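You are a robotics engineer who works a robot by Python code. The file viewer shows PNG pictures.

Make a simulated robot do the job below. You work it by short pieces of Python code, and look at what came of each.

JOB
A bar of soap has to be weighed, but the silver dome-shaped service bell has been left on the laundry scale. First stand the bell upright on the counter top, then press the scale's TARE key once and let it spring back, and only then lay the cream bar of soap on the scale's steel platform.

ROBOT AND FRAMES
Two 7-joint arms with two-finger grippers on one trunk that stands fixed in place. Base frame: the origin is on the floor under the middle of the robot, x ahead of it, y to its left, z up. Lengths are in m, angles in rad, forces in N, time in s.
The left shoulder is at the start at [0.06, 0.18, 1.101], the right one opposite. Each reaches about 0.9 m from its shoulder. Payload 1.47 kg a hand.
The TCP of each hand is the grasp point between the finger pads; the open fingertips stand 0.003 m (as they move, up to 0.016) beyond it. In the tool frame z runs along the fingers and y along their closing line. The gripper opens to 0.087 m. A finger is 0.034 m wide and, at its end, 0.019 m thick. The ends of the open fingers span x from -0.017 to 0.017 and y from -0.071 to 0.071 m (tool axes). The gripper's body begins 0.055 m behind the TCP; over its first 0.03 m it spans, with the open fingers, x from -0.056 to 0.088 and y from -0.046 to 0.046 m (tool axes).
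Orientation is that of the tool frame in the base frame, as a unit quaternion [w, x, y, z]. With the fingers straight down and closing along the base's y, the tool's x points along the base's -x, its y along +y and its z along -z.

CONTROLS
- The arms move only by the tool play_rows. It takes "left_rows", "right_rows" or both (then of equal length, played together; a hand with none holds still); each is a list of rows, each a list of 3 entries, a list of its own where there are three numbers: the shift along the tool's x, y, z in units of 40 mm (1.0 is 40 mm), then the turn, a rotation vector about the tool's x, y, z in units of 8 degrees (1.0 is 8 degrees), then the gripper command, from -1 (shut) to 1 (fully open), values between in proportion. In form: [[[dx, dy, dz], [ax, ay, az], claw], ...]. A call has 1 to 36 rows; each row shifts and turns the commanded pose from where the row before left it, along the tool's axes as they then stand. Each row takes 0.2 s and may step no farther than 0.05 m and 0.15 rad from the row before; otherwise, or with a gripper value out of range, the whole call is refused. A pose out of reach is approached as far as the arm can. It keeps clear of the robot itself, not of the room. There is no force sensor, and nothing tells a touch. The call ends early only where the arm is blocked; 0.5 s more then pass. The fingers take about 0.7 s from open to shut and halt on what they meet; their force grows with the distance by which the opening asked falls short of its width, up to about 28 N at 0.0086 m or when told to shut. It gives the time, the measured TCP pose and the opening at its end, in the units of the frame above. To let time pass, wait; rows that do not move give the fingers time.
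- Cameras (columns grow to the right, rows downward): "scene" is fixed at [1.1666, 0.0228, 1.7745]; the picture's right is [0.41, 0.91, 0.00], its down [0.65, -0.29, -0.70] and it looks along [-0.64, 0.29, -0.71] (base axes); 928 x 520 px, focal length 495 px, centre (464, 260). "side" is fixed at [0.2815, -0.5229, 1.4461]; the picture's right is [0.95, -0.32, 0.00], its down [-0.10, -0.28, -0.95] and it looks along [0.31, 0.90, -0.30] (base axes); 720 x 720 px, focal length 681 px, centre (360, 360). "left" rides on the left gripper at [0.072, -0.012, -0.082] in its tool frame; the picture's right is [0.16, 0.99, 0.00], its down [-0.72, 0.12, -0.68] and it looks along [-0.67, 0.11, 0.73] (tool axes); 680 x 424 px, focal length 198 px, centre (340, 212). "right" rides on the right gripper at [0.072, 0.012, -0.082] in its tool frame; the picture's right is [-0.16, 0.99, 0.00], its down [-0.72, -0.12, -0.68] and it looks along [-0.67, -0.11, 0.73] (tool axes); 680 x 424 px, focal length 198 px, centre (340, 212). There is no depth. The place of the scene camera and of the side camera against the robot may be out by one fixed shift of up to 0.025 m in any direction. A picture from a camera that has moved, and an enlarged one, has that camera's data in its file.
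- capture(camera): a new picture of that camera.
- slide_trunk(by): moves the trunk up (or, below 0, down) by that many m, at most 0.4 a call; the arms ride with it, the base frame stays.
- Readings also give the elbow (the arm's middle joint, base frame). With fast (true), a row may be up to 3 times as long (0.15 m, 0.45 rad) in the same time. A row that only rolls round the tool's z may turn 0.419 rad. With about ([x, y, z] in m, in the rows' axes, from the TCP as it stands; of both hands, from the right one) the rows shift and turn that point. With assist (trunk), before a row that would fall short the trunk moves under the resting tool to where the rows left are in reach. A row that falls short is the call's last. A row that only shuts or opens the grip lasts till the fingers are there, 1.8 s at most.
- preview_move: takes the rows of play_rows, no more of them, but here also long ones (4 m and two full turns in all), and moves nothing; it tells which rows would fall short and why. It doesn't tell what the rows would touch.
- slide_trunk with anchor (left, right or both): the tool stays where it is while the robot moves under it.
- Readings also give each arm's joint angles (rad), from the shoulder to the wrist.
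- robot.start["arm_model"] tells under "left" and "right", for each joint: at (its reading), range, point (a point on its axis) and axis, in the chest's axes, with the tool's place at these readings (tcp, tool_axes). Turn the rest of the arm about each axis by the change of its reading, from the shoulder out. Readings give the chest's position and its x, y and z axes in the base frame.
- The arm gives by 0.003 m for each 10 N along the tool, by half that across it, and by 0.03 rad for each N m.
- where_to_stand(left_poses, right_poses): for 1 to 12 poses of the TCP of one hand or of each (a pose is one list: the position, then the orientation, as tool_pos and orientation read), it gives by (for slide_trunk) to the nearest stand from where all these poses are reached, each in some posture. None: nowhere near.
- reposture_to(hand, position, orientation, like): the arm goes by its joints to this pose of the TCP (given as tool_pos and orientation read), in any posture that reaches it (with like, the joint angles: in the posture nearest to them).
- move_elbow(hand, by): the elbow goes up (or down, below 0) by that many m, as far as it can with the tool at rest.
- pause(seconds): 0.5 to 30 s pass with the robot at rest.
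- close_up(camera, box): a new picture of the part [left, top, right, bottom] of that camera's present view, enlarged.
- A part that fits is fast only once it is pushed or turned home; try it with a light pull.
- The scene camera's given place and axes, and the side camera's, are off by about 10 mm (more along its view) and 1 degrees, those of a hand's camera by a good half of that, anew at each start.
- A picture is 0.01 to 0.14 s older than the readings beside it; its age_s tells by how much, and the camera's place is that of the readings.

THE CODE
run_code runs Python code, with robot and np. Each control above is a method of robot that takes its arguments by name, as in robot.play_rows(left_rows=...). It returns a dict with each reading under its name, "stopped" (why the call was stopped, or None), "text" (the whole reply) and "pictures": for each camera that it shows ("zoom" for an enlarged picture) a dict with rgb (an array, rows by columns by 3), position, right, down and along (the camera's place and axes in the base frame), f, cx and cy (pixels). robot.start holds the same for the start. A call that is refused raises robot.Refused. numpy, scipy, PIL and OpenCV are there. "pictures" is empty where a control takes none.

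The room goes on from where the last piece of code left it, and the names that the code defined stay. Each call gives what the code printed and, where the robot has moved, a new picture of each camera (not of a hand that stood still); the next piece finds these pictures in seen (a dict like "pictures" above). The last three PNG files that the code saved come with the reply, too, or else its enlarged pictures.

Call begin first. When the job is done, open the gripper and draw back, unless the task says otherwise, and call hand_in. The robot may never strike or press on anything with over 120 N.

Request:
begin()

```text
The code runs in /workdir/runs/start0.
clock: 0.0
left_tool_pos: [0.288, 0.3639, 1.3986]
left_orientation: [0.0, 0.0, 1.0, 0.0]
left_opening: 0.0868
left_joint angles: [0.347, -0.297, 0.199, 1.463, -0.305, 1.899, -0.264]
left_elbow: [-0.0025, 0.2727, 1.4491]
right_tool_pos: [0.4618, 0.0458, 1.3546]
right_orientation: [0.0, -0.001, 1.0, 0.0]
right_opening: 0.0867
right_joint angles: [-1.021, 0.536, -0.508, 1.063, -0.047, 1.785, 0.545]
right_elbow: [0.1885, -0.1203, 1.4353]
trunk travel left (down, up): [-0.1, 0.13]
chest position: [0.0299, -0.0004, 1.1012]
chest axes: [[1.0, 0.0002, 0.0], [-0.0002, 1.0, 0.0], [0.0, 0.0, 1.0]]
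at 0 s; pictures: scene, right, left, side
```

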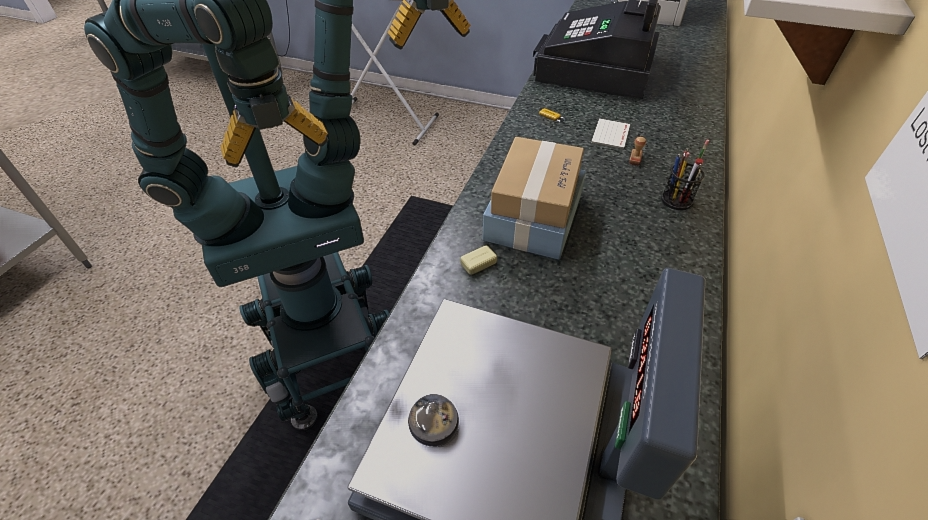

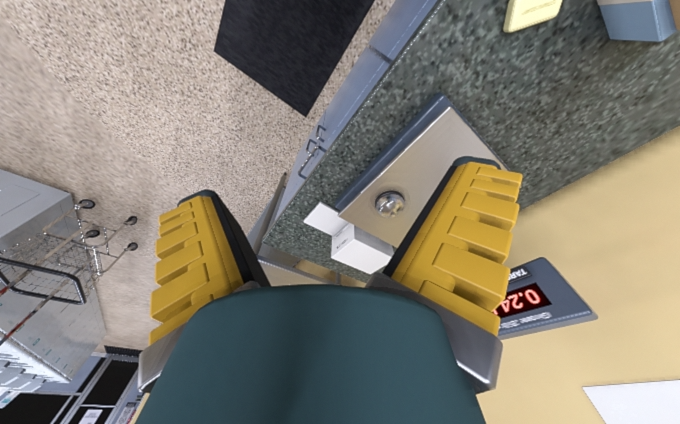

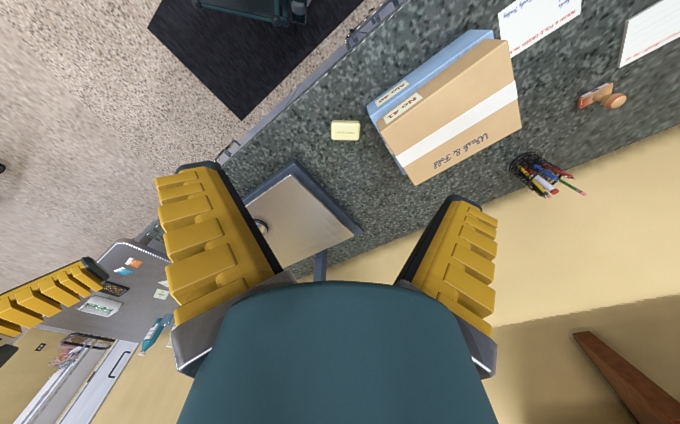

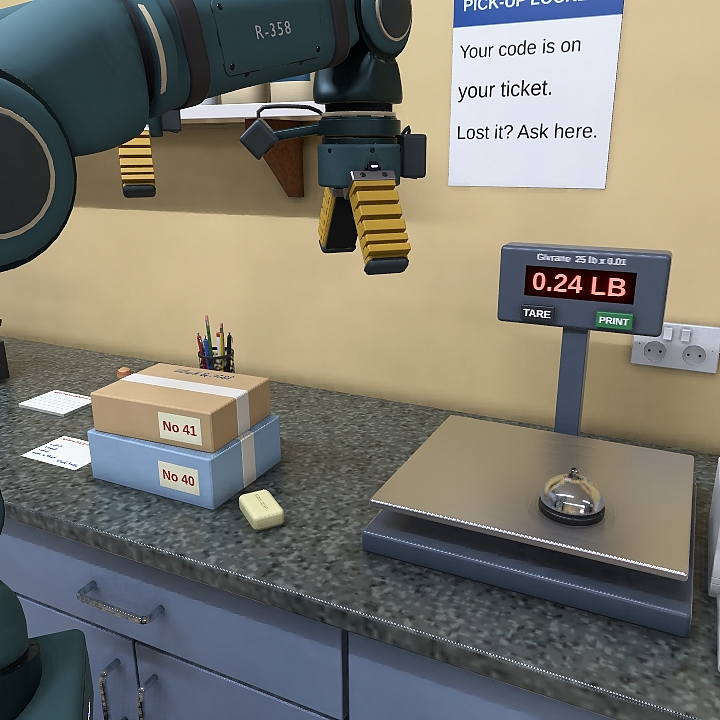

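```python
import numpy as np, json
from PIL import Image
print(robot.start.keys())
for k,v in robot.start['pictures'].items():
    print(k,{a:(b if a!='rgb' else b.shape) for a,b in v.items()})
print(robot.start['arm_model'])
S0=robot.start['pictures']
z1=robot.close_up(camera='side',box=[500,420,660,580])
z2=robot.close_up(camera='side',box=[490,220,690,420])
z3=robot.close_up(camera='side',box=[200,450,320,570])
for z in (z1,z2,z3):
    print({a:(b if a!='rgb' else b.shape) for a,b in z['pictures']['zoom'].items()})
```

```text
dict_keys(['stopped', 'text', 'clock', 'left_tool_pos', 'left_orientation', 'left_opening', 'left_joint angles', 'left_elbow', 'right_tool_pos', 'right_orientation', 'right_opening', 'right_joint angles', 'right_elbow', 'trunk travel left (down, up)', 'chest position', 'chest axes', 'pictures', 'arm_model'])
scene {'position': array([1.1666, 0.0228, 1.7745]), 'right': array([0.4139, 0.9103, 0.    ]), 'down': array([ 0.6488, -0.295 , -0.7014]), 'along': array([-0.6385,  0.2903, -0.7127]), 'f': 495.3, 'cx': 464.0, 'cy': 260.0, 'age_s': 0.036, 'rgb': (520, 928, 3)}
right {'position': array([0.3885, 0.0577, 1.4351]), 'right': array([ 1.562e-01,  9.877e-01, -4.000e-04]), 'down': array([ 0.7238, -0.1142,  0.6805]), 'along': array([ 0.6722, -0.1066, -0.7328]), 'f': 197.5, 'cx': 340.0, 'cy': 212.0, 'age_s': 0.019, 'rgb': (424, 680, 3)}
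left {'position': array([0.2153, 0.3537, 1.4796]), 'right': array([-1.582e-01,  9.874e-01,  1.000e-04]), 'down': array([0.7235, 0.1159, 0.6804]), 'along': array([ 0.6719,  0.1078, -0.7328]), 'f': 197.5, 'cx': 340.0, 'cy': 212.0, 'age_s': 0.03, 'rgb': (424, 680, 3)}
side {'position': array([ 0.2815, -0.5229,  1.4461]), 'right': array([ 0.9468, -0.3218,  0.    ]), 'down': array([-0.0968, -0.2849, -0.9537]), 'along': array([ 0.3069,  0.9029, -0.3009]), 'f': 681.0, 'cx': 360.0, 'cy': 360.0, 'age_s': 0.022, 'rgb': (720, 720, 3)}
{'left': {'at': [0.34697, -0.29636, 0.19844, 1.46293, -0.30473, 1.89892, -0.26442], 'range': [[-2.25147, 2.25147], [-1.46608, 2.05949], [-2.56563, 2.56563], [0.03491, 2.56563], [-2.86234, 2.86234], [-2.00713, 2.00713], [-3.00197, 3.00197]], 'point': [[0.03, 0.1229, -0.1556], [0.03, 0.1797, 0.0], [0.0, 0.2053, 0.1018], [-0.0344, 0.2735, 0.3478], [0.0498, 0.308, 0.4163], [0.2585, 0.3645, 0.49], [0.2585, 0.3645, 0.42]], 'axis': [[0.0, 0.3429, 0.9394], [-0.3401, 0.8834, -0.3225], [0.2747, -0.2346, -0.9325], [-0.1561, 0.946, -0.284], [-0.9137, -0.2476, -0.3223], [-0.2615, 0.9652, 0.0001], [0.0001, 0.0, 1.0]], 'slides': [False, False, False, False, False, False, False], 'tcp': [0.2585, 0.3645, 0.2976], 'tool_axes': [[-1.0, -0.0002, 0.0001], [-0.0002, 1.0, 0.0], [-0.0001, 0.0, -1.0]]}, 'right': {'at': [-1.02049, 0.53599, -0.50719, 1.0636, -0.04695, 1.78617, 0.54454], 'range': [[-2.25147, 2.25147], [-1.46608, 2.05949], [-2.56563, 2.56563], [0.03491, 2.56563], [-2.86234, 2.86234], [-2.00713, 2.00713], [-3.00197, 3.00197]], 'point': [[0.03, -0.1229, -0.1556], [0.03, -0.1797, 0.0], [0.0592, -0.1672, 0.1045], [0.1575, -0.1188, 0.3376], [0.2413, -0.07, 0.3972], [0.4322, 0.0458, 0.4461], [0.4322, 0.0458, 0.3761]], 'axis': [[0.0, 0.3429, -0.9394], [-0.8524, 0.4912,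 0.1793], [0.2671, 0.1142, 0.9569], [-0.5267, 0.8488, 0.0457], [0.8352, 0.5066, 0.2141], [-0.5187, 0.855, -0.0001], [0.0004, 0.0002, -1.0]], 'slides': [False, False, False, False, False, False, False], 'tcp': [0.4322, 0.0458, 0.2537], 'tool_axes': [[-1.0, -0.0008, -0.0004], [-0.0008, 1.0, 0.0002], [0.0004, 0.0002, -1.0]]}}
{'position': array([ 0.2815, -0.5229,  1.4461]), 'right': array([ 0.9468, -0.3218,  0.    ]), 'down': array([-0.0968, -0.2849, -0.9537]), 'along': array([ 0.3069,  0.9029, -0.3009]), 'f': 3064.6, 'cx': -630.0, 'cy': -270.0, 'age_s': 0.022, 'rgb': (720, 720, 3)}
{'position': array([ 0.2815, -0.5229,  1.4461]), 'right': array([ 0.9468, -0.3218,  0.    ]), 'down': array([-0.0968, -0.2849, -0.9537]), 'along': array([ 0.3069,  0.9029, -0.3009]), 'f': 2451.7, 'cx': -468.0, 'cy': 504.0, 'age_s': 0.022, 'rgb': (720, 720, 3)}
{'position': array([ 0.2815, -0.5229,  1.4461]), 'right': array([ 0.9468, -0.3218,  0.    ]), 'down': array([-0.0968, -0.2849, -0.9537]), 'along': array([ 0.3069,  0.9029, -0.3009]), 'f': 4086.1, 'cx': 960.0, 'cy': -540.0, 'age_s': 0.022, 'rgb': (720, 720, 3)}
at 0 s; pictures: 002_zoom.png, 003_zoom.png, 004_zoom.png
```

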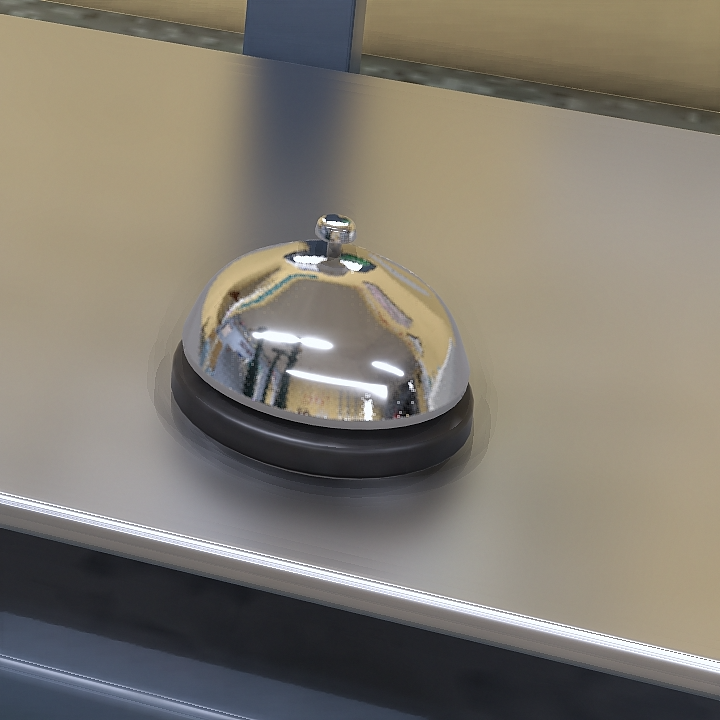

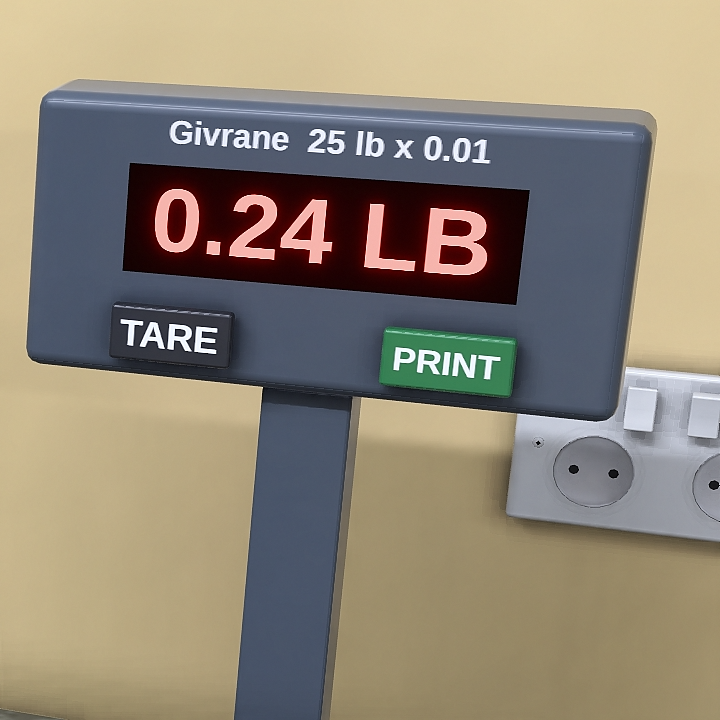

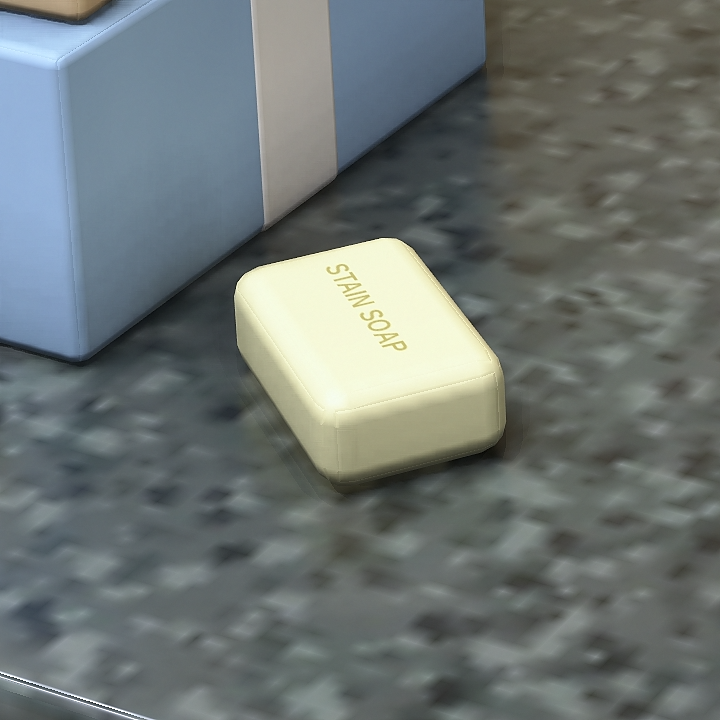

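```python
def ray(c,u,v):
    d=np.array(c['along'])+np.array(c['right'])*(u-c['cx'])/c['f']+np.array(c['down'])*(v-c['cy'])/c['f']
    return np.array(c['position']),d/np.linalg.norm(d)
def tri(*obs):
    A=np.zeros((3,3));b=np.zeros(3);rs=[]
    for c,u,v in obs:
        p,d=ray(c,u,v);M=np.eye(3)-np.outer(d,d);A+=M;b+=M@p;rs.append((p,M))
    x=np.linalg.solve(A,b)
    return x.round(4),[round(float(np.linalg.norm(M@(x-p))),4) for p,M in rs]
def onz(c,u,v,z):
    p,d=ray(c,u,v);return (p+d*(z-p[2])/d[2]).round(4)
def proj(c,x):
    r=np.array(x)-c['position'];z=r@c['along']
    return np.array([c['cx']+c['f']*(r@c['right'])/z,c['cy']+c['f']*(r@c['down'])/z]).round(1)
sc,sd,L,R=S0['scene'],S0['side'],S0['left'],S0['right']
print('soap',tri((sc,478,257),(sd,261,503),(L,345,130)))
print('plat corner FL',tri((sc,444,300),(sd,371,500)))
print('plat corner BL',tri((sc,611,347),(sd,451,415)))
print('plat corner FR',tri((sc,349,487),(sd,688,575)))
print('tare',tri((sc,635,347),(sd,537,313)))
print('print',tri((sc,623,422),(sd,614,321)))
print('bell',tri((sc,433,417),(sd,572,500),(R,390,204)))
print('blue box corner',tri((sc,484,240),(sd,216,510)))
z=robot.close_up(camera='scene',box=[383,370,483,470])
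z=robot.close_up(camera='scene',box=[560,250,760,510])
z=robot.close_up(camera='right',box=[330,140,450,260])
```

```text
soap (array([0.4231, 0.3982, 0.9305]), [0.0061, 0.0125, 0.0086])
plat corner FL (array([0.5575, 0.2533, 0.9909]), [0.0047, 0.0047])
plat corner BL (array([0.7946, 0.4947, 0.9911]), [0.0052, 0.0052])
plat corner FR (array([ 0.8362, -0.0217,  0.9896]), [0.0022, 0.0022])
tare (array([0.9006, 0.4088, 1.1871]), [0.0026, 0.0026])
print (array([0.9849, 0.3244, 1.1864]), [0.002, 0.002])
bell (array([0.7888, 0.1392, 1.0014]), [0.0017, 0.0096, 0.0092])
blue box corner (array([0.3659, 0.4397, 0.9151]), [0.0108, 0.0108])
at 0 s; pictures: 005_zoom.png, 006_zoom.png, 007_zoom.png
```

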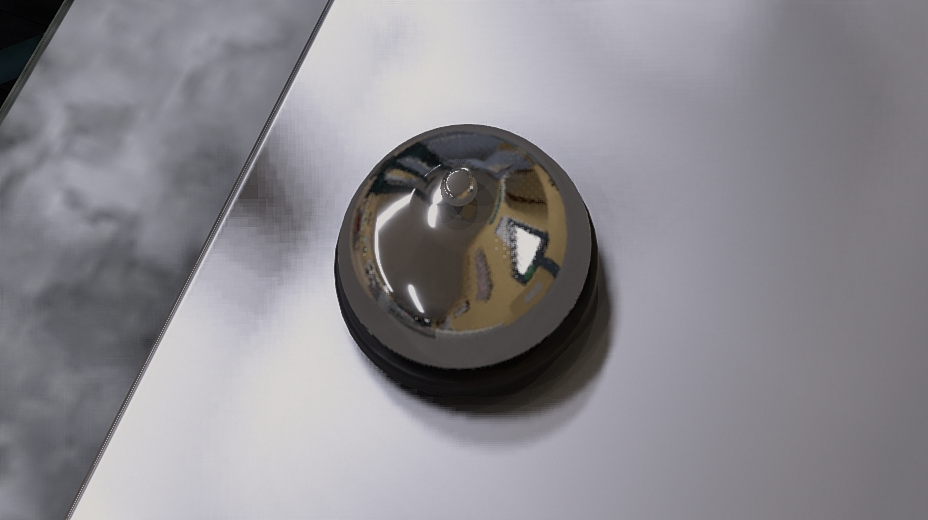

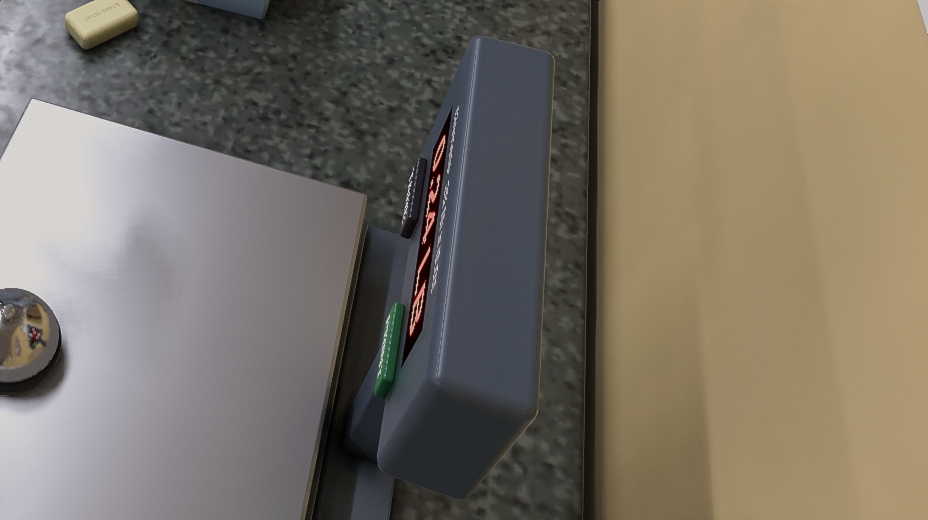

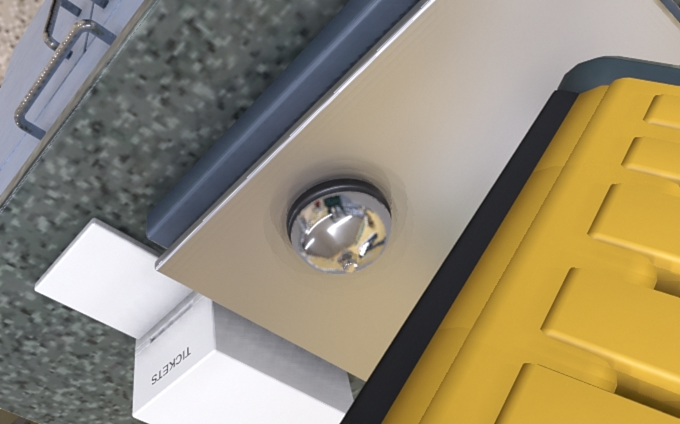

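```python
z=robot.close_up(camera='scene',box=[200,70,350,180]); zsA=z['pictures']['zoom']
z=robot.close_up(camera='side',box=[290,130,450,290]); zsB=z['pictures']['zoom']
print(proj(zsA,[0.4618,0.0458,1.3546]),proj(zsB,[0.4618,0.0458,1.3546]))
```

```text
[518.9 373.1] [251.8 561.1]
at 0 s; pictures: 008_zoom.png, 009_zoom.png
```

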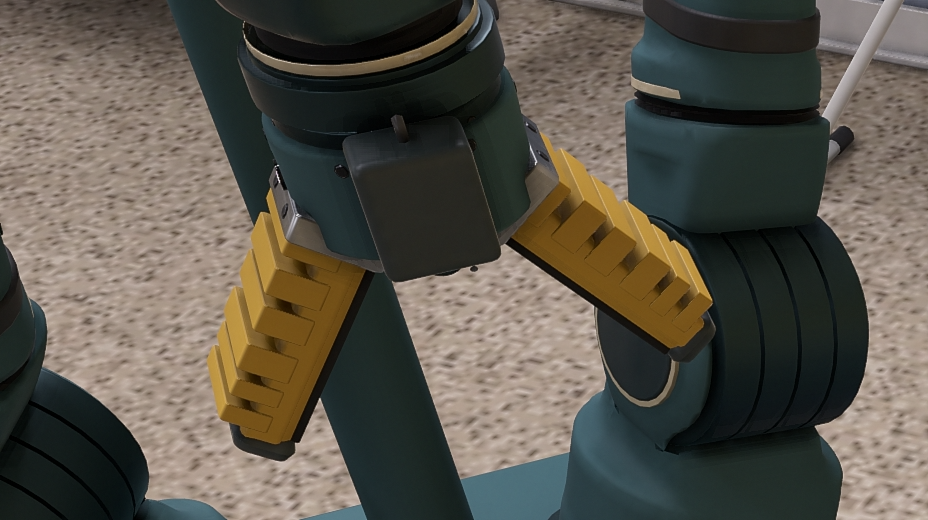

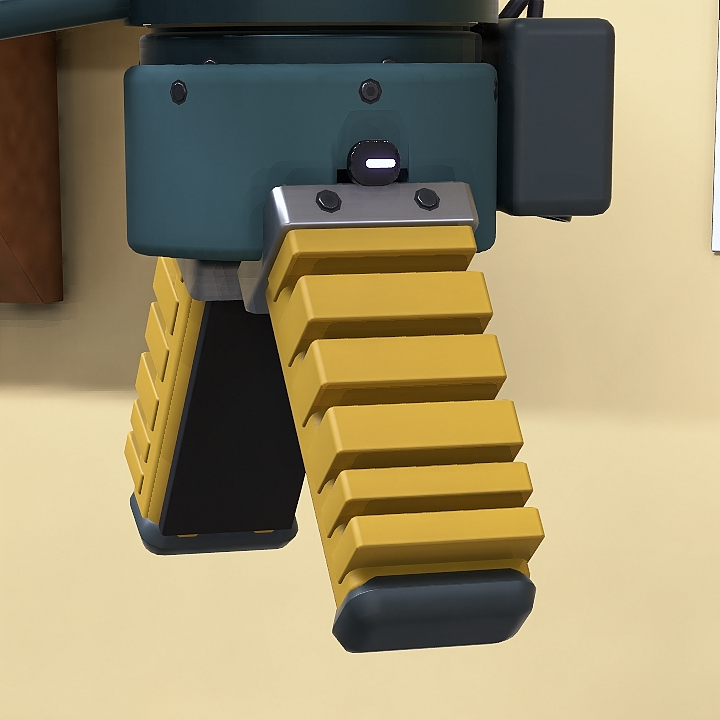

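```python
from scipy.spatial.transform import Rotation as Rot
def q2R(q): return Rot.from_quat([q[1],q[2],q[3],q[0]]).as_matrix()
def R2q(R):
    x,y,z,w=Rot.from_matrix(R).as_quat(); return [float(w),float(x),float(y),float(z)]
ST=dict(robot.start)
CLAW={'left':1.0,'right':1.0}
def upd(r):
    for k,v in r.items():
        if k not in('pictures',): ST[k]=v
    return r
def pose(h): return np.array(ST[h+'_tool_pos']),q2R(ST[h+'_orientation'])
def mkrows(p0,R0,p1,R1,claw,step=0.03,astep=0.1,n=None):
    p1=np.array(p1,float)
    rv=Rot.from_matrix(R0.T@R1).as_rotvec()
    if n is None: n=max(1,int(np.ceil(np.linalg.norm(p1-p0)/step)),int(np.ceil(np.linalg.norm(rv)/astep)))
    rows=[];Rc=R0.copy()
    for i in range(n):
        d=Rc.T@((p1-p0)/n)
        rows.append([(d/0.04).tolist(),(rv/n/np.radians(8)).tolist(),float(claw)])
        Rc=Rc@Rot.from_rotvec(rv/n).as_matrix()
    return rows
def show(h):
    p,R=pose(h)
    print(h,'p',p.round(4),'z',R[:,2].round(3),'y',R[:,1].round(3),'open',ST[h+'_opening'],'q',ST[h+'_joint angles'],'elb',ST[h+'_elbow'],'chest',ST['chest position'][2],'stop',ST.get('stopped'),'t',ST['clock'])
def go(h,p1,R1=None,claw=None,step=0.03,astep=0.1,n=None,**kw):
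    p0,R0=pose(h)
    if R1 is None:R1=R0
    if claw is None: claw=CLAW[h]
    CLAW[h]=claw
    rows=mkrows(p0,R0,p1,R1,claw,step,astep,n)
    for i in range(0,len(rows),36):
        r=upd(robot.play_rows(**{h+'_rows':rows[i:i+36]},**kw))
        if r['stopped']: print('STOPPED',r['text']);break
    show(h);return r
def prev(h,wps,claw=1.0):
    p0,R0=pose(h);rows=[]
    for p1,R1 in wps:
        rows+=mkrows(p0,R0,p1,R1,claw,0.05,0.15);p0,R0=np.array(p1,float),R1
    r=robot.preview_move(**{h+'_rows':rows});print(len(rows),r['text']);return r
def ori(head,tilt,roll=0):
    # fingers lean from straight down by tilt toward heading; closing line horizontal; camera on robot side at roll 0
    R0=q2R([0,0,1,0])
    return Rot.from_euler('z',head,degrees=True).as_matrix()@Rot.from_euler('y',-tilt,degrees=True).as_matrix()@R0@Rot.from_euler('z',roll,degrees=True).as_matrix()
print(ori(0,30).round(3))
for tilt in (0,10,15,20,25,30,40):
  for roll in (0,180):
    r=robot.where_to_stand(left_poses=[[0.785,0.14,1.0]+R2q(ori(-3,tilt,roll))])
    print(tilt,roll,r['text'])
for head in (15,25,35,45):
    R=ori(head,90)
    r=robot.where_to_stand(left_poses=[(np.array([0.904,0.412,1.187])-0.016*R[:,2]).tolist()+R2q(R)])
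    print('tare',head,r['text'])
prev('right',[([0.36,-0.10,1.44],ori(0,0))])
```

```text
[[-0.866  0.     0.5  ]
 [ 0.     1.     0.   ]
 [-0.5    0.    -0.866]]
0 0 by: None
0 180 by: None
10 0 by: None
10 180 by: None
15 0 by: None
15 180 by: None
20 0 by: 0.0
20 180 by: 0.0
25 0 by: 0.0
25 180 by: 0.0
30 0 by: 0.0
30 180 by: 0.0
40 0 by: 0.0
40 180 by: 0.0
tare 15 by: 0.1
tare 25 by: None
tare 35 by: None
tare 45 by: None
4 every row is in reach
at 0 s; pictures: scene, side
```

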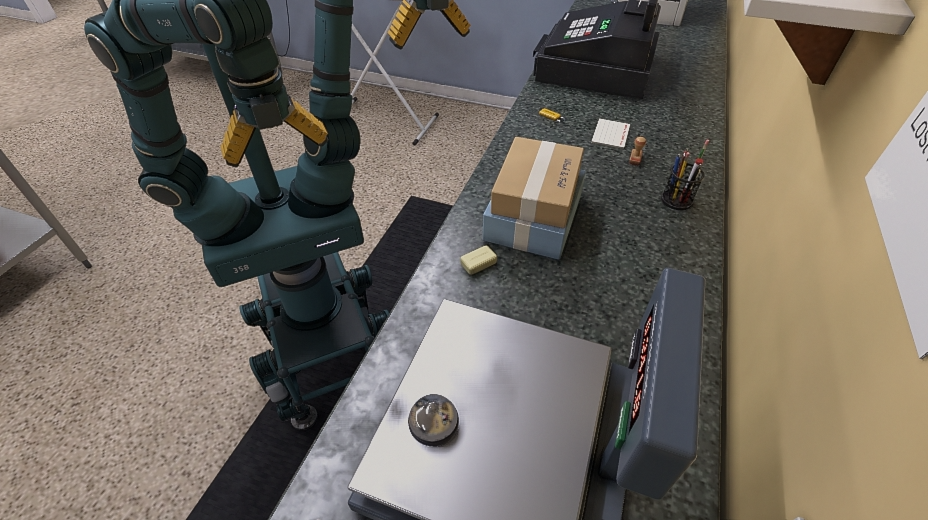

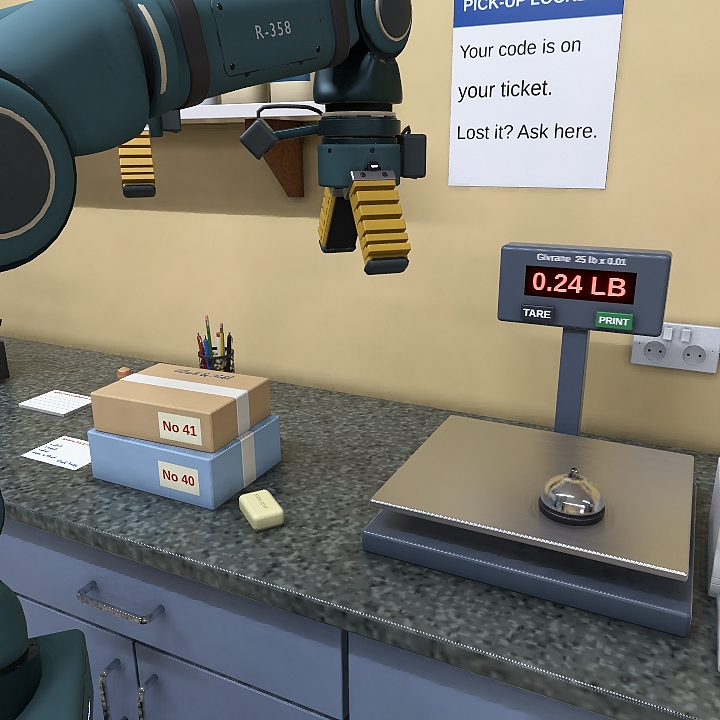

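```python
go('right',[0.36,-0.10,1.44],ori(0,0))
prev('left',[([0.50,0.30,1.25],ori(0,0))])
```

```text
right p [ 0.3588 -0.0993  1.4401] z [ 0.002  0.002 -1.   ] y [-0.002  1.     0.002] open 0.0867 q [-1.14, 0.122, -0.503, 1.225, -0.244, 2.005, 0.55] elb [0.1117, -0.2452, 1.4581] chest 1.1012 stop None t 1.9
6 every row is in reach
at 2 s; pictures: scene, right, side
```

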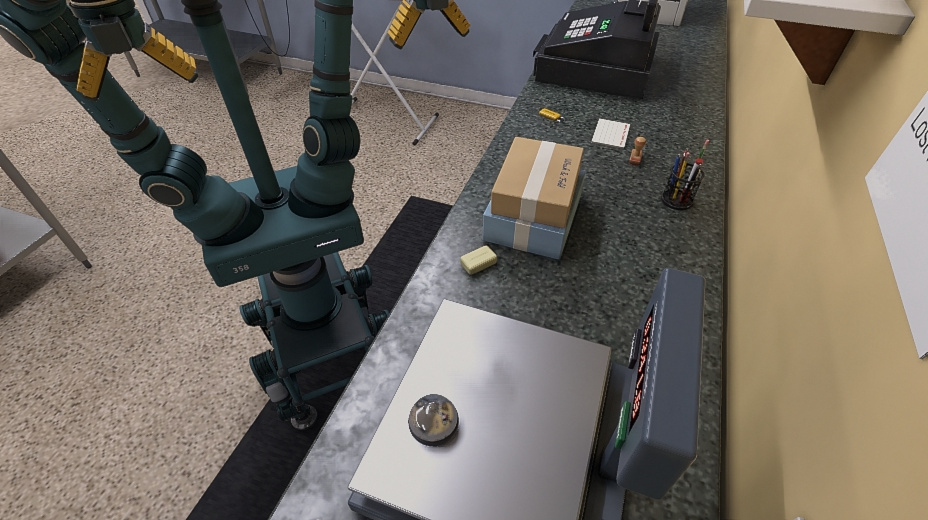

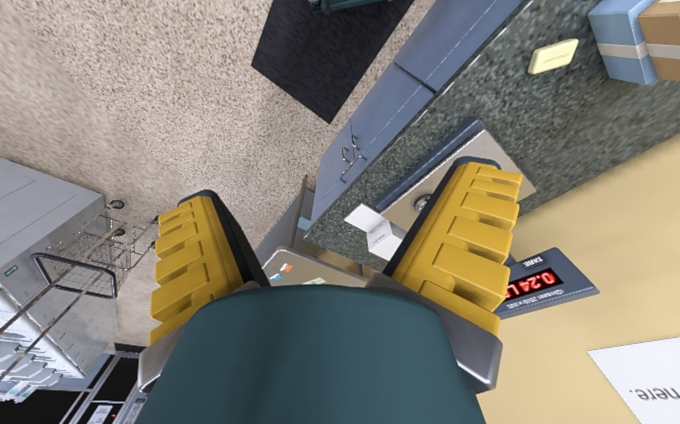

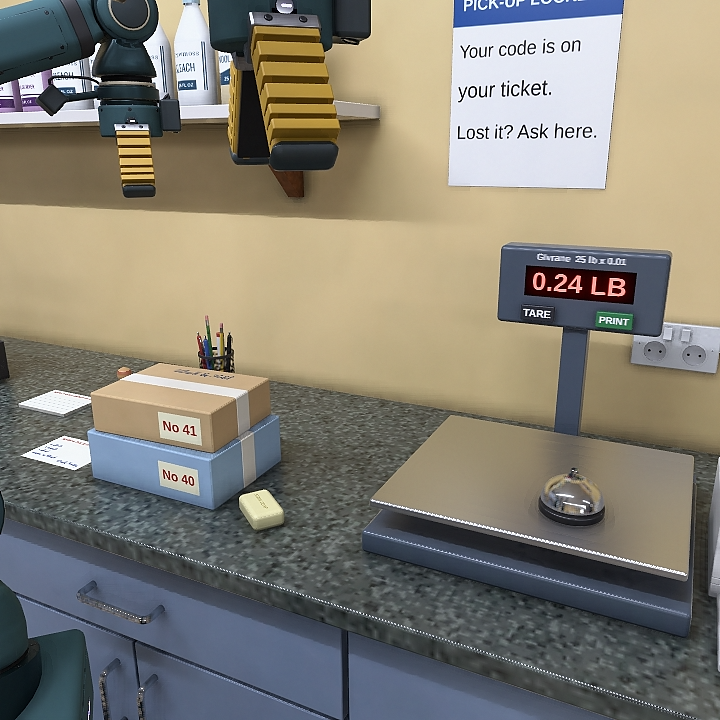

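```python
V=[]
def snap(name,h='left',cams=('left','side','scene')):
    p,R=pose(h)
    d={'name':name,'p':p,'R':R,'open':ST[h+'_opening']}
    for c in cams:
        d[c]=robot.capture(camera=c)['pictures'][c]
    V.append(d);return d
snap('start')
go('left',[0.50,0.32,1.22],ori(0,0))
d=snap('a')
```

```text
left p [0.5001 0.3202 1.2192] z [-0.002  0.    -1.   ] y [0. 1. 0.] open 0.0868 q [0.283, 0.188, 0.271, 1.532, -0.405, 1.435, 0.04] elb [0.1626, 0.3189, 1.4234] chest 1.1012 stop None t 4.4
at 4 s; pictures: scene, left, side
```

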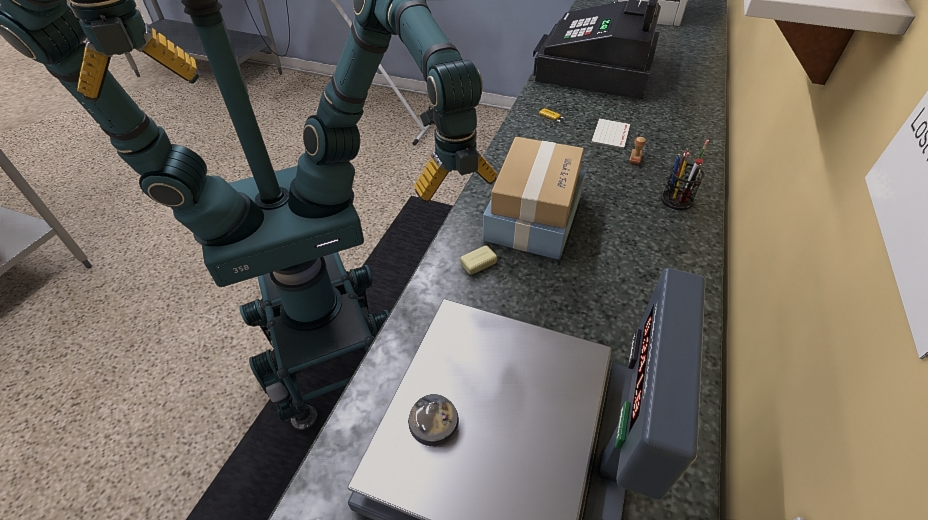

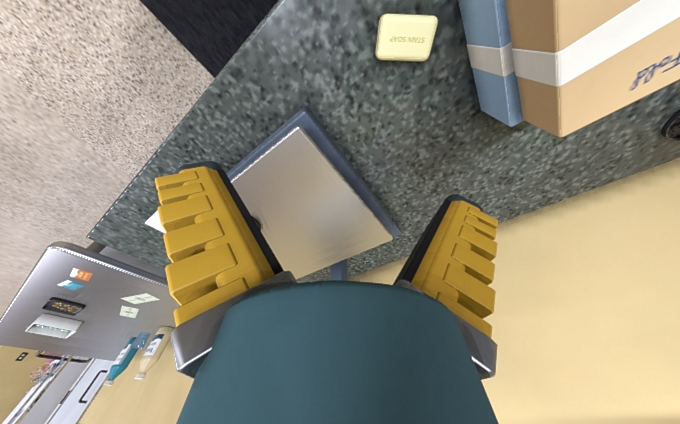

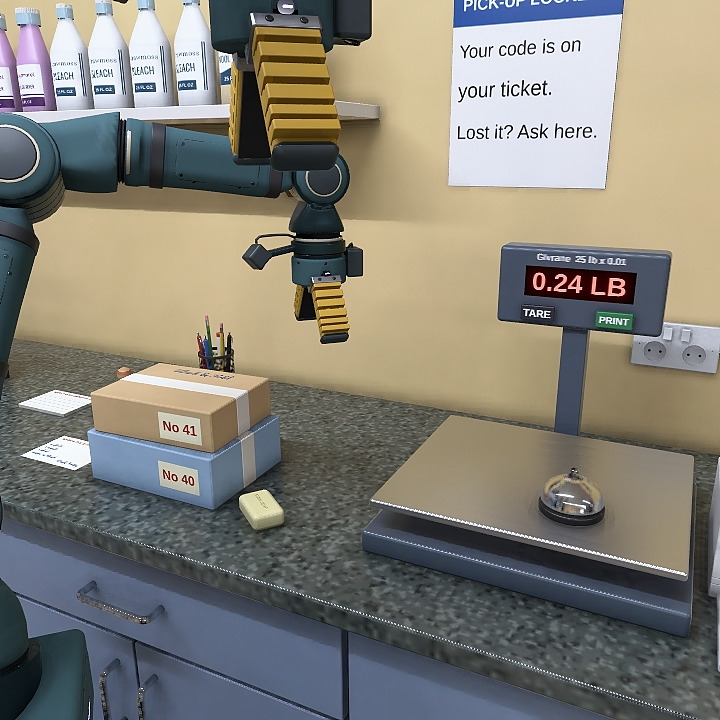

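```python
def snapz(name):
    d=snap(name)
    d['leftz']=robot.close_up(camera='left',box=[170,0,510,212])['pictures']['zoom']
    return d
for name,p,R in [('b',[0.50,0.36,1.15],ori(0,0,-60)),('c',[0.55,0.40,1.14],ori(0,0,0)),('d',[0.52,0.36,1.15],ori(0,0,60)),('e',[0.55,0.38,1.15],ori(0,0,130))]:
    r=go('left',p,R,astep=0.13)
    if r['stopped']:break
    snapz(name)
W=np.vstack([np.hstack([V[-4]['left']['rgb'],V[-3]['left']['rgb']]),np.hstack([V[-2]['left']['rgb'],V[-1]['left']['rgb']])])
Image.fromarray(W).save('m.png')
```

```text
left p [0.5017 0.3594 1.1501] z [-0.002 -0.001 -1.   ] y [-0.867  0.498  0.001] open 0.0868 q [0.274, 0.223, 0.098, 1.634, -0.387, 1.246, 0.988] elb [0.174, 0.3252, 1.4144] chest 1.1012 stop None t 6.5
left p [0.5489 0.4002 1.1406] z [ 0.004 -0.004 -1.   ] y [ 0.004  1.    -0.004] open 0.0868 q [0.435, 0.384, 0.251, 1.4, -0.449, 1.318, -0.105] elb [0.2188, 0.3479, 1.3843] chest 1.1015 stop None t 8.8
left p [0.5203 0.3599 1.1513] z [-0.002  0.004 -1.   ] y [ 0.866  0.5   -0.   ] open 0.0868 q [0.503, 0.29, 0.403, 1.564, -0.483, 1.299, -1.033] elb [0.1854, 0.3464, 1.4039] chest 1.1015 stop None t 11.1
left p [0.5494 0.3817 1.147 ] z [ 0.  0. -1.] y [ 0.765 -0.643  0.   ] open 0.0868 q [0.63, 0.414, 0.59, 1.415, -0.586, 1.381, -2.239] elb [0.2125, 0.3681, 1.3748] chest 1.1015 stop None t 13.4
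at 13 s; pictures: scene, left, side, m.png
```

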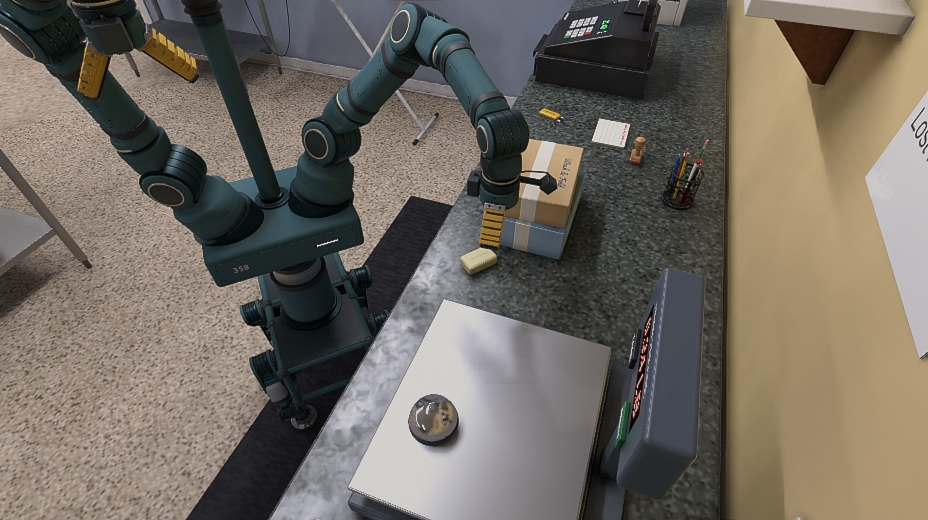

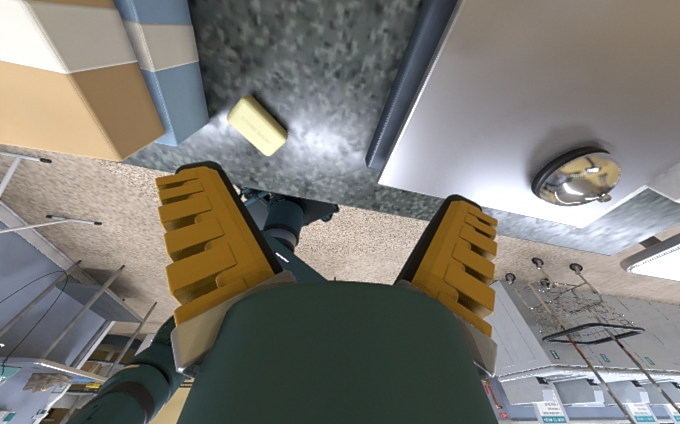

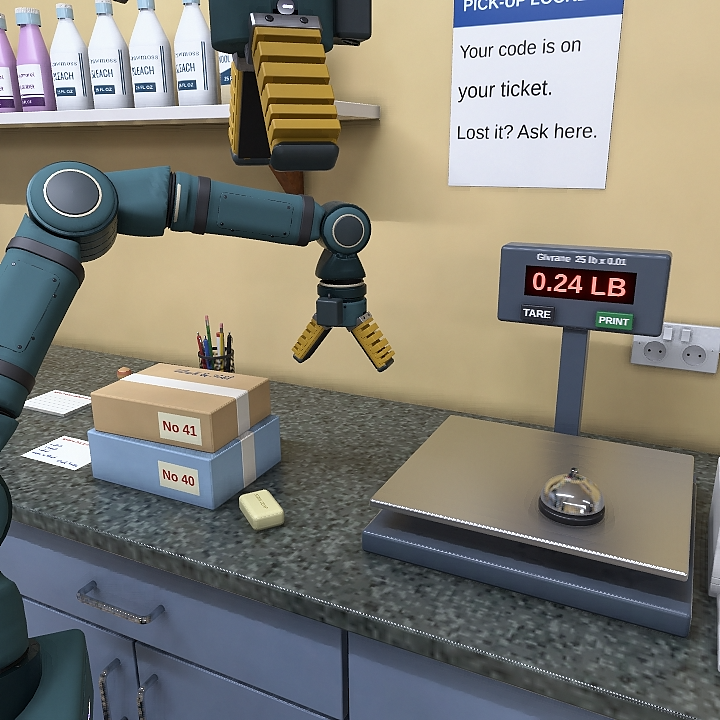

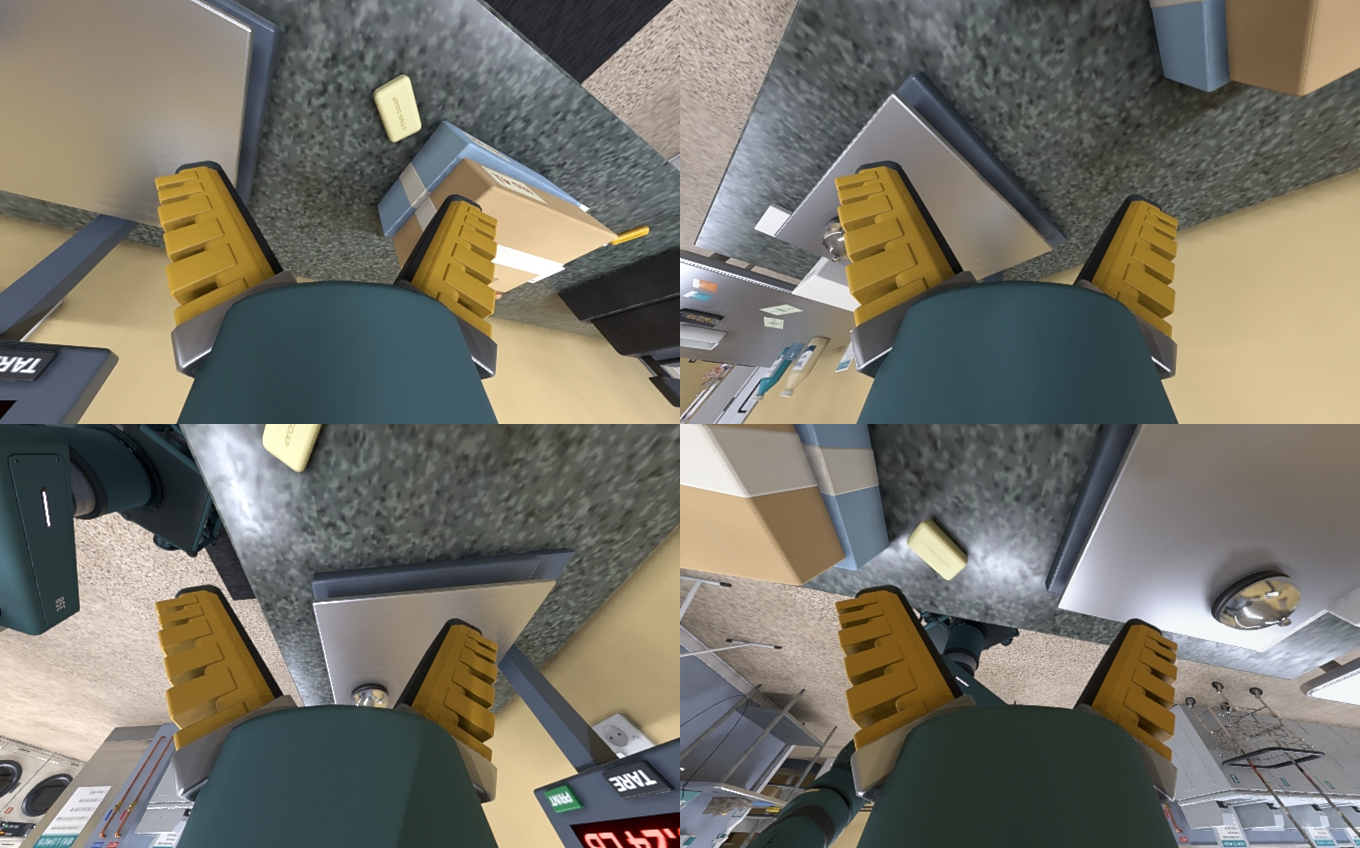

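```python
go('left',[0.55,0.25,1.17],ori(0,0,109))
snapz('f')
c=proj(sd,pose('left')[0]);print(c)
box=[int(c[0])-70,int(c[1])-90,int(c[0])+70,int(c[1])+50]
FZ=[]
for cl in (1,0.6,0.2,-1):
    if cl!=1:
        upd(robot.play_rows(left_rows=[[[0,0,0],[0,0,0],cl]]*3));CLAW['left']=cl
    z=robot.close_up(camera='side',box=box)['pictures']['zoom']
    lz=robot.capture(camera='left')['pictures']['left']
    FZ.append((cl,ST['left_opening'],pose('left'),z,lz));print(cl,ST['left_opening'],proj(z,pose('left')[0]),z['f'])
W=np.vstack([np.hstack([FZ[0][3]['rgb'],FZ[1][3]['rgb']]),np.hstack([FZ[2][3]['rgb'],FZ[3][3]['rgb']])])
Image.fromarray(W).save('m.png')
```

```text
left p [0.552  0.2482 1.1697] z [-0.001  0.004 -1.   ] y [ 0.948 -0.318 -0.002] open 0.0868 q [0.361, 0.394, 0.567, 1.513, -0.567, 1.393, -1.588] elb [0.2232, 0.3275, 1.3901] chest 1.1015 stop None t 14.8
[366.3 374. ]
1 0.0868 [361.5 462.9] 3502.4
0.6 0.0707 [361.2 463.1] 3502.4
0.2 0.0531 [361.2 463.1] 3502.4
-1 0.0004 [361.2 463.1] 3502.4
at 19 s; pictures: scene, left, side, m.png
```

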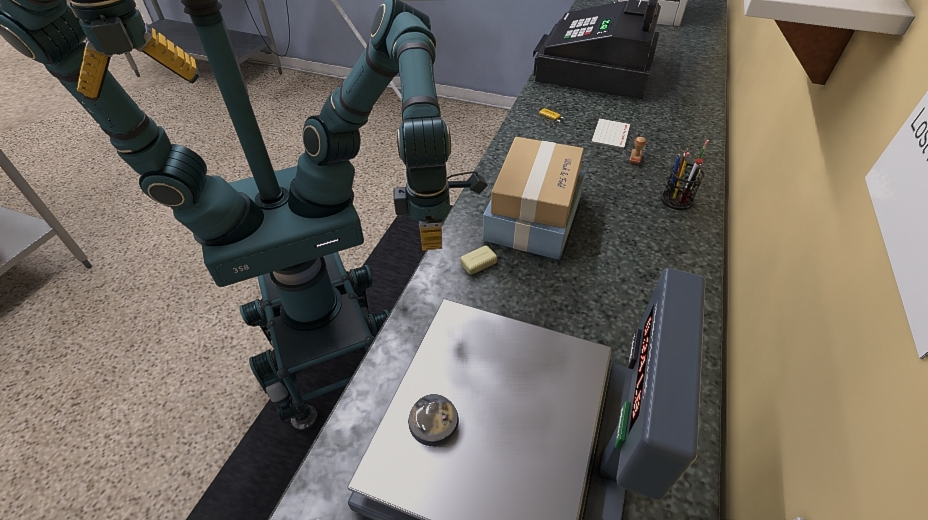

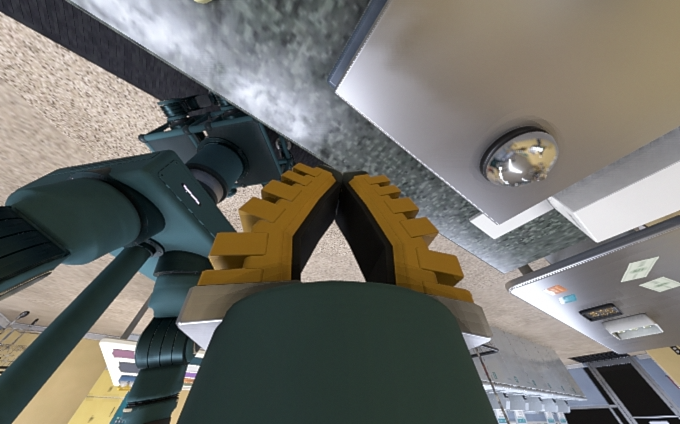

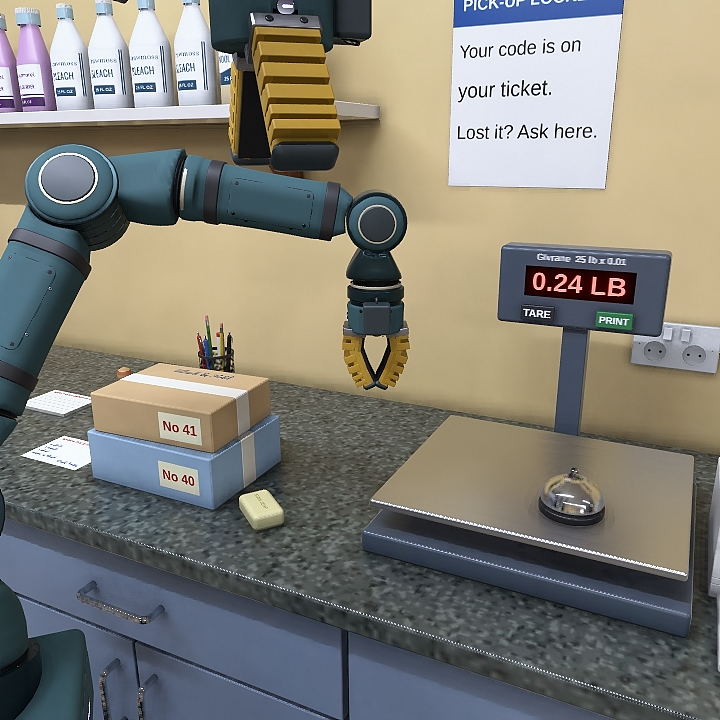

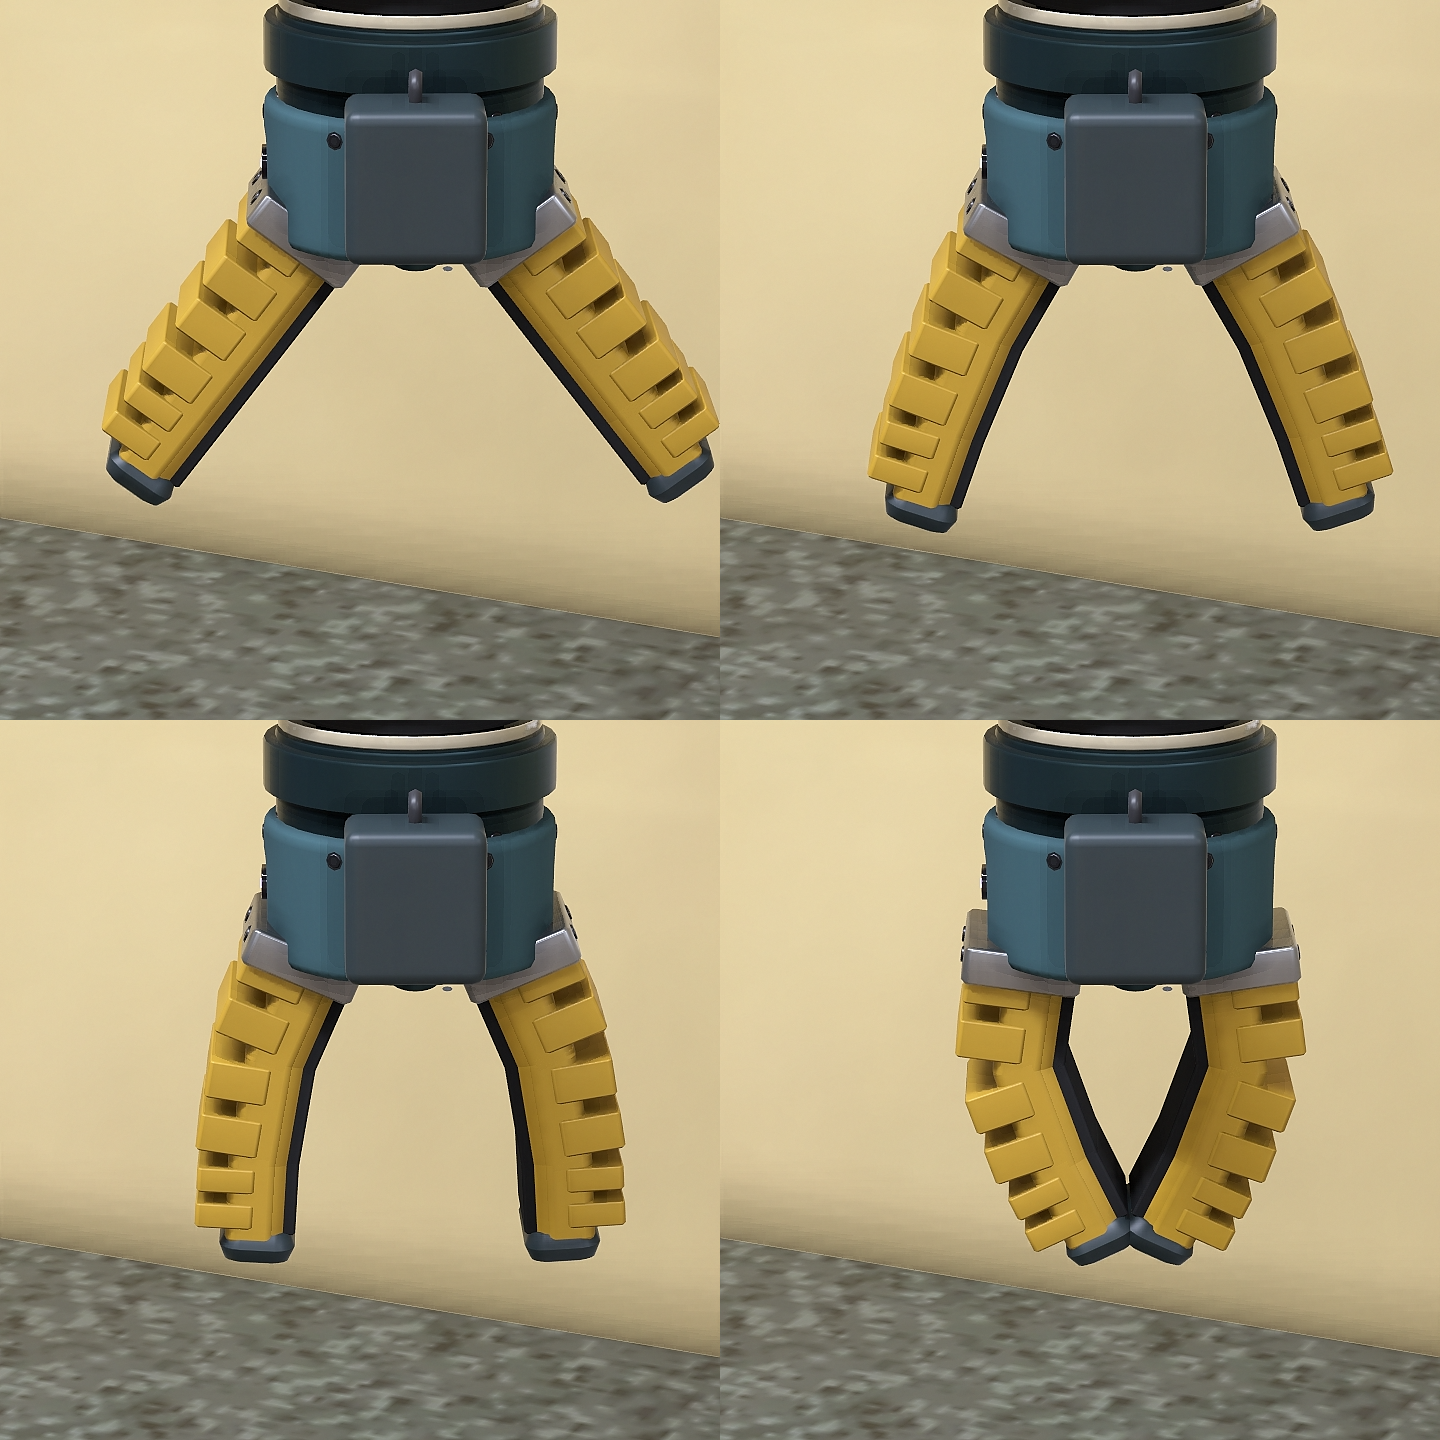

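```python
import cv2
sdz=robot.close_up(camera='side',box=[190,380,450,640])['pictures']['zoom']
scz=robot.close_up(camera='scene',box=[380,200,680,368])['pictures']['zoom']
X0,X1,Y0,Y1,RES=0.28,0.82,0.08,0.72,0.001
def ortho(c,z,X0=X0,X1=X1,Y0=Y0,Y1=Y1,RES=RES,mask=None):
    xs=np.arange(X0,X1,RES);ys=np.arange(Y1,Y0,-RES)
    X,Y=np.meshgrid(xs,ys);P=np.stack([X,Y,np.full_like(X,z)],-1)-c['position']
    d=P@c['along'];u=c['cx']+c['f']*(P@c['right'])/d-0.5;v=c['cy']+c['f']*(P@c['down'])/d-0.5
    u[d<=0.01]=-10
    return cv2.remap(c['rgb'],u.astype('f4'),v.astype('f4'),cv2.INTER_CUBIC)
VV={d['name']:d for d in V}
ims=[ortho(VV[k]['left'],0.91) for k in 'abcdef']+[ortho(sdz,0.91),ortho(scz,0.91)]
Image.fromarray(np.vstack([np.hstack(ims[:4]),np.hstack(ims[4:])])).save('m.png')
```

```text
at 19 s; pictures: none, as the robot has not moved
```

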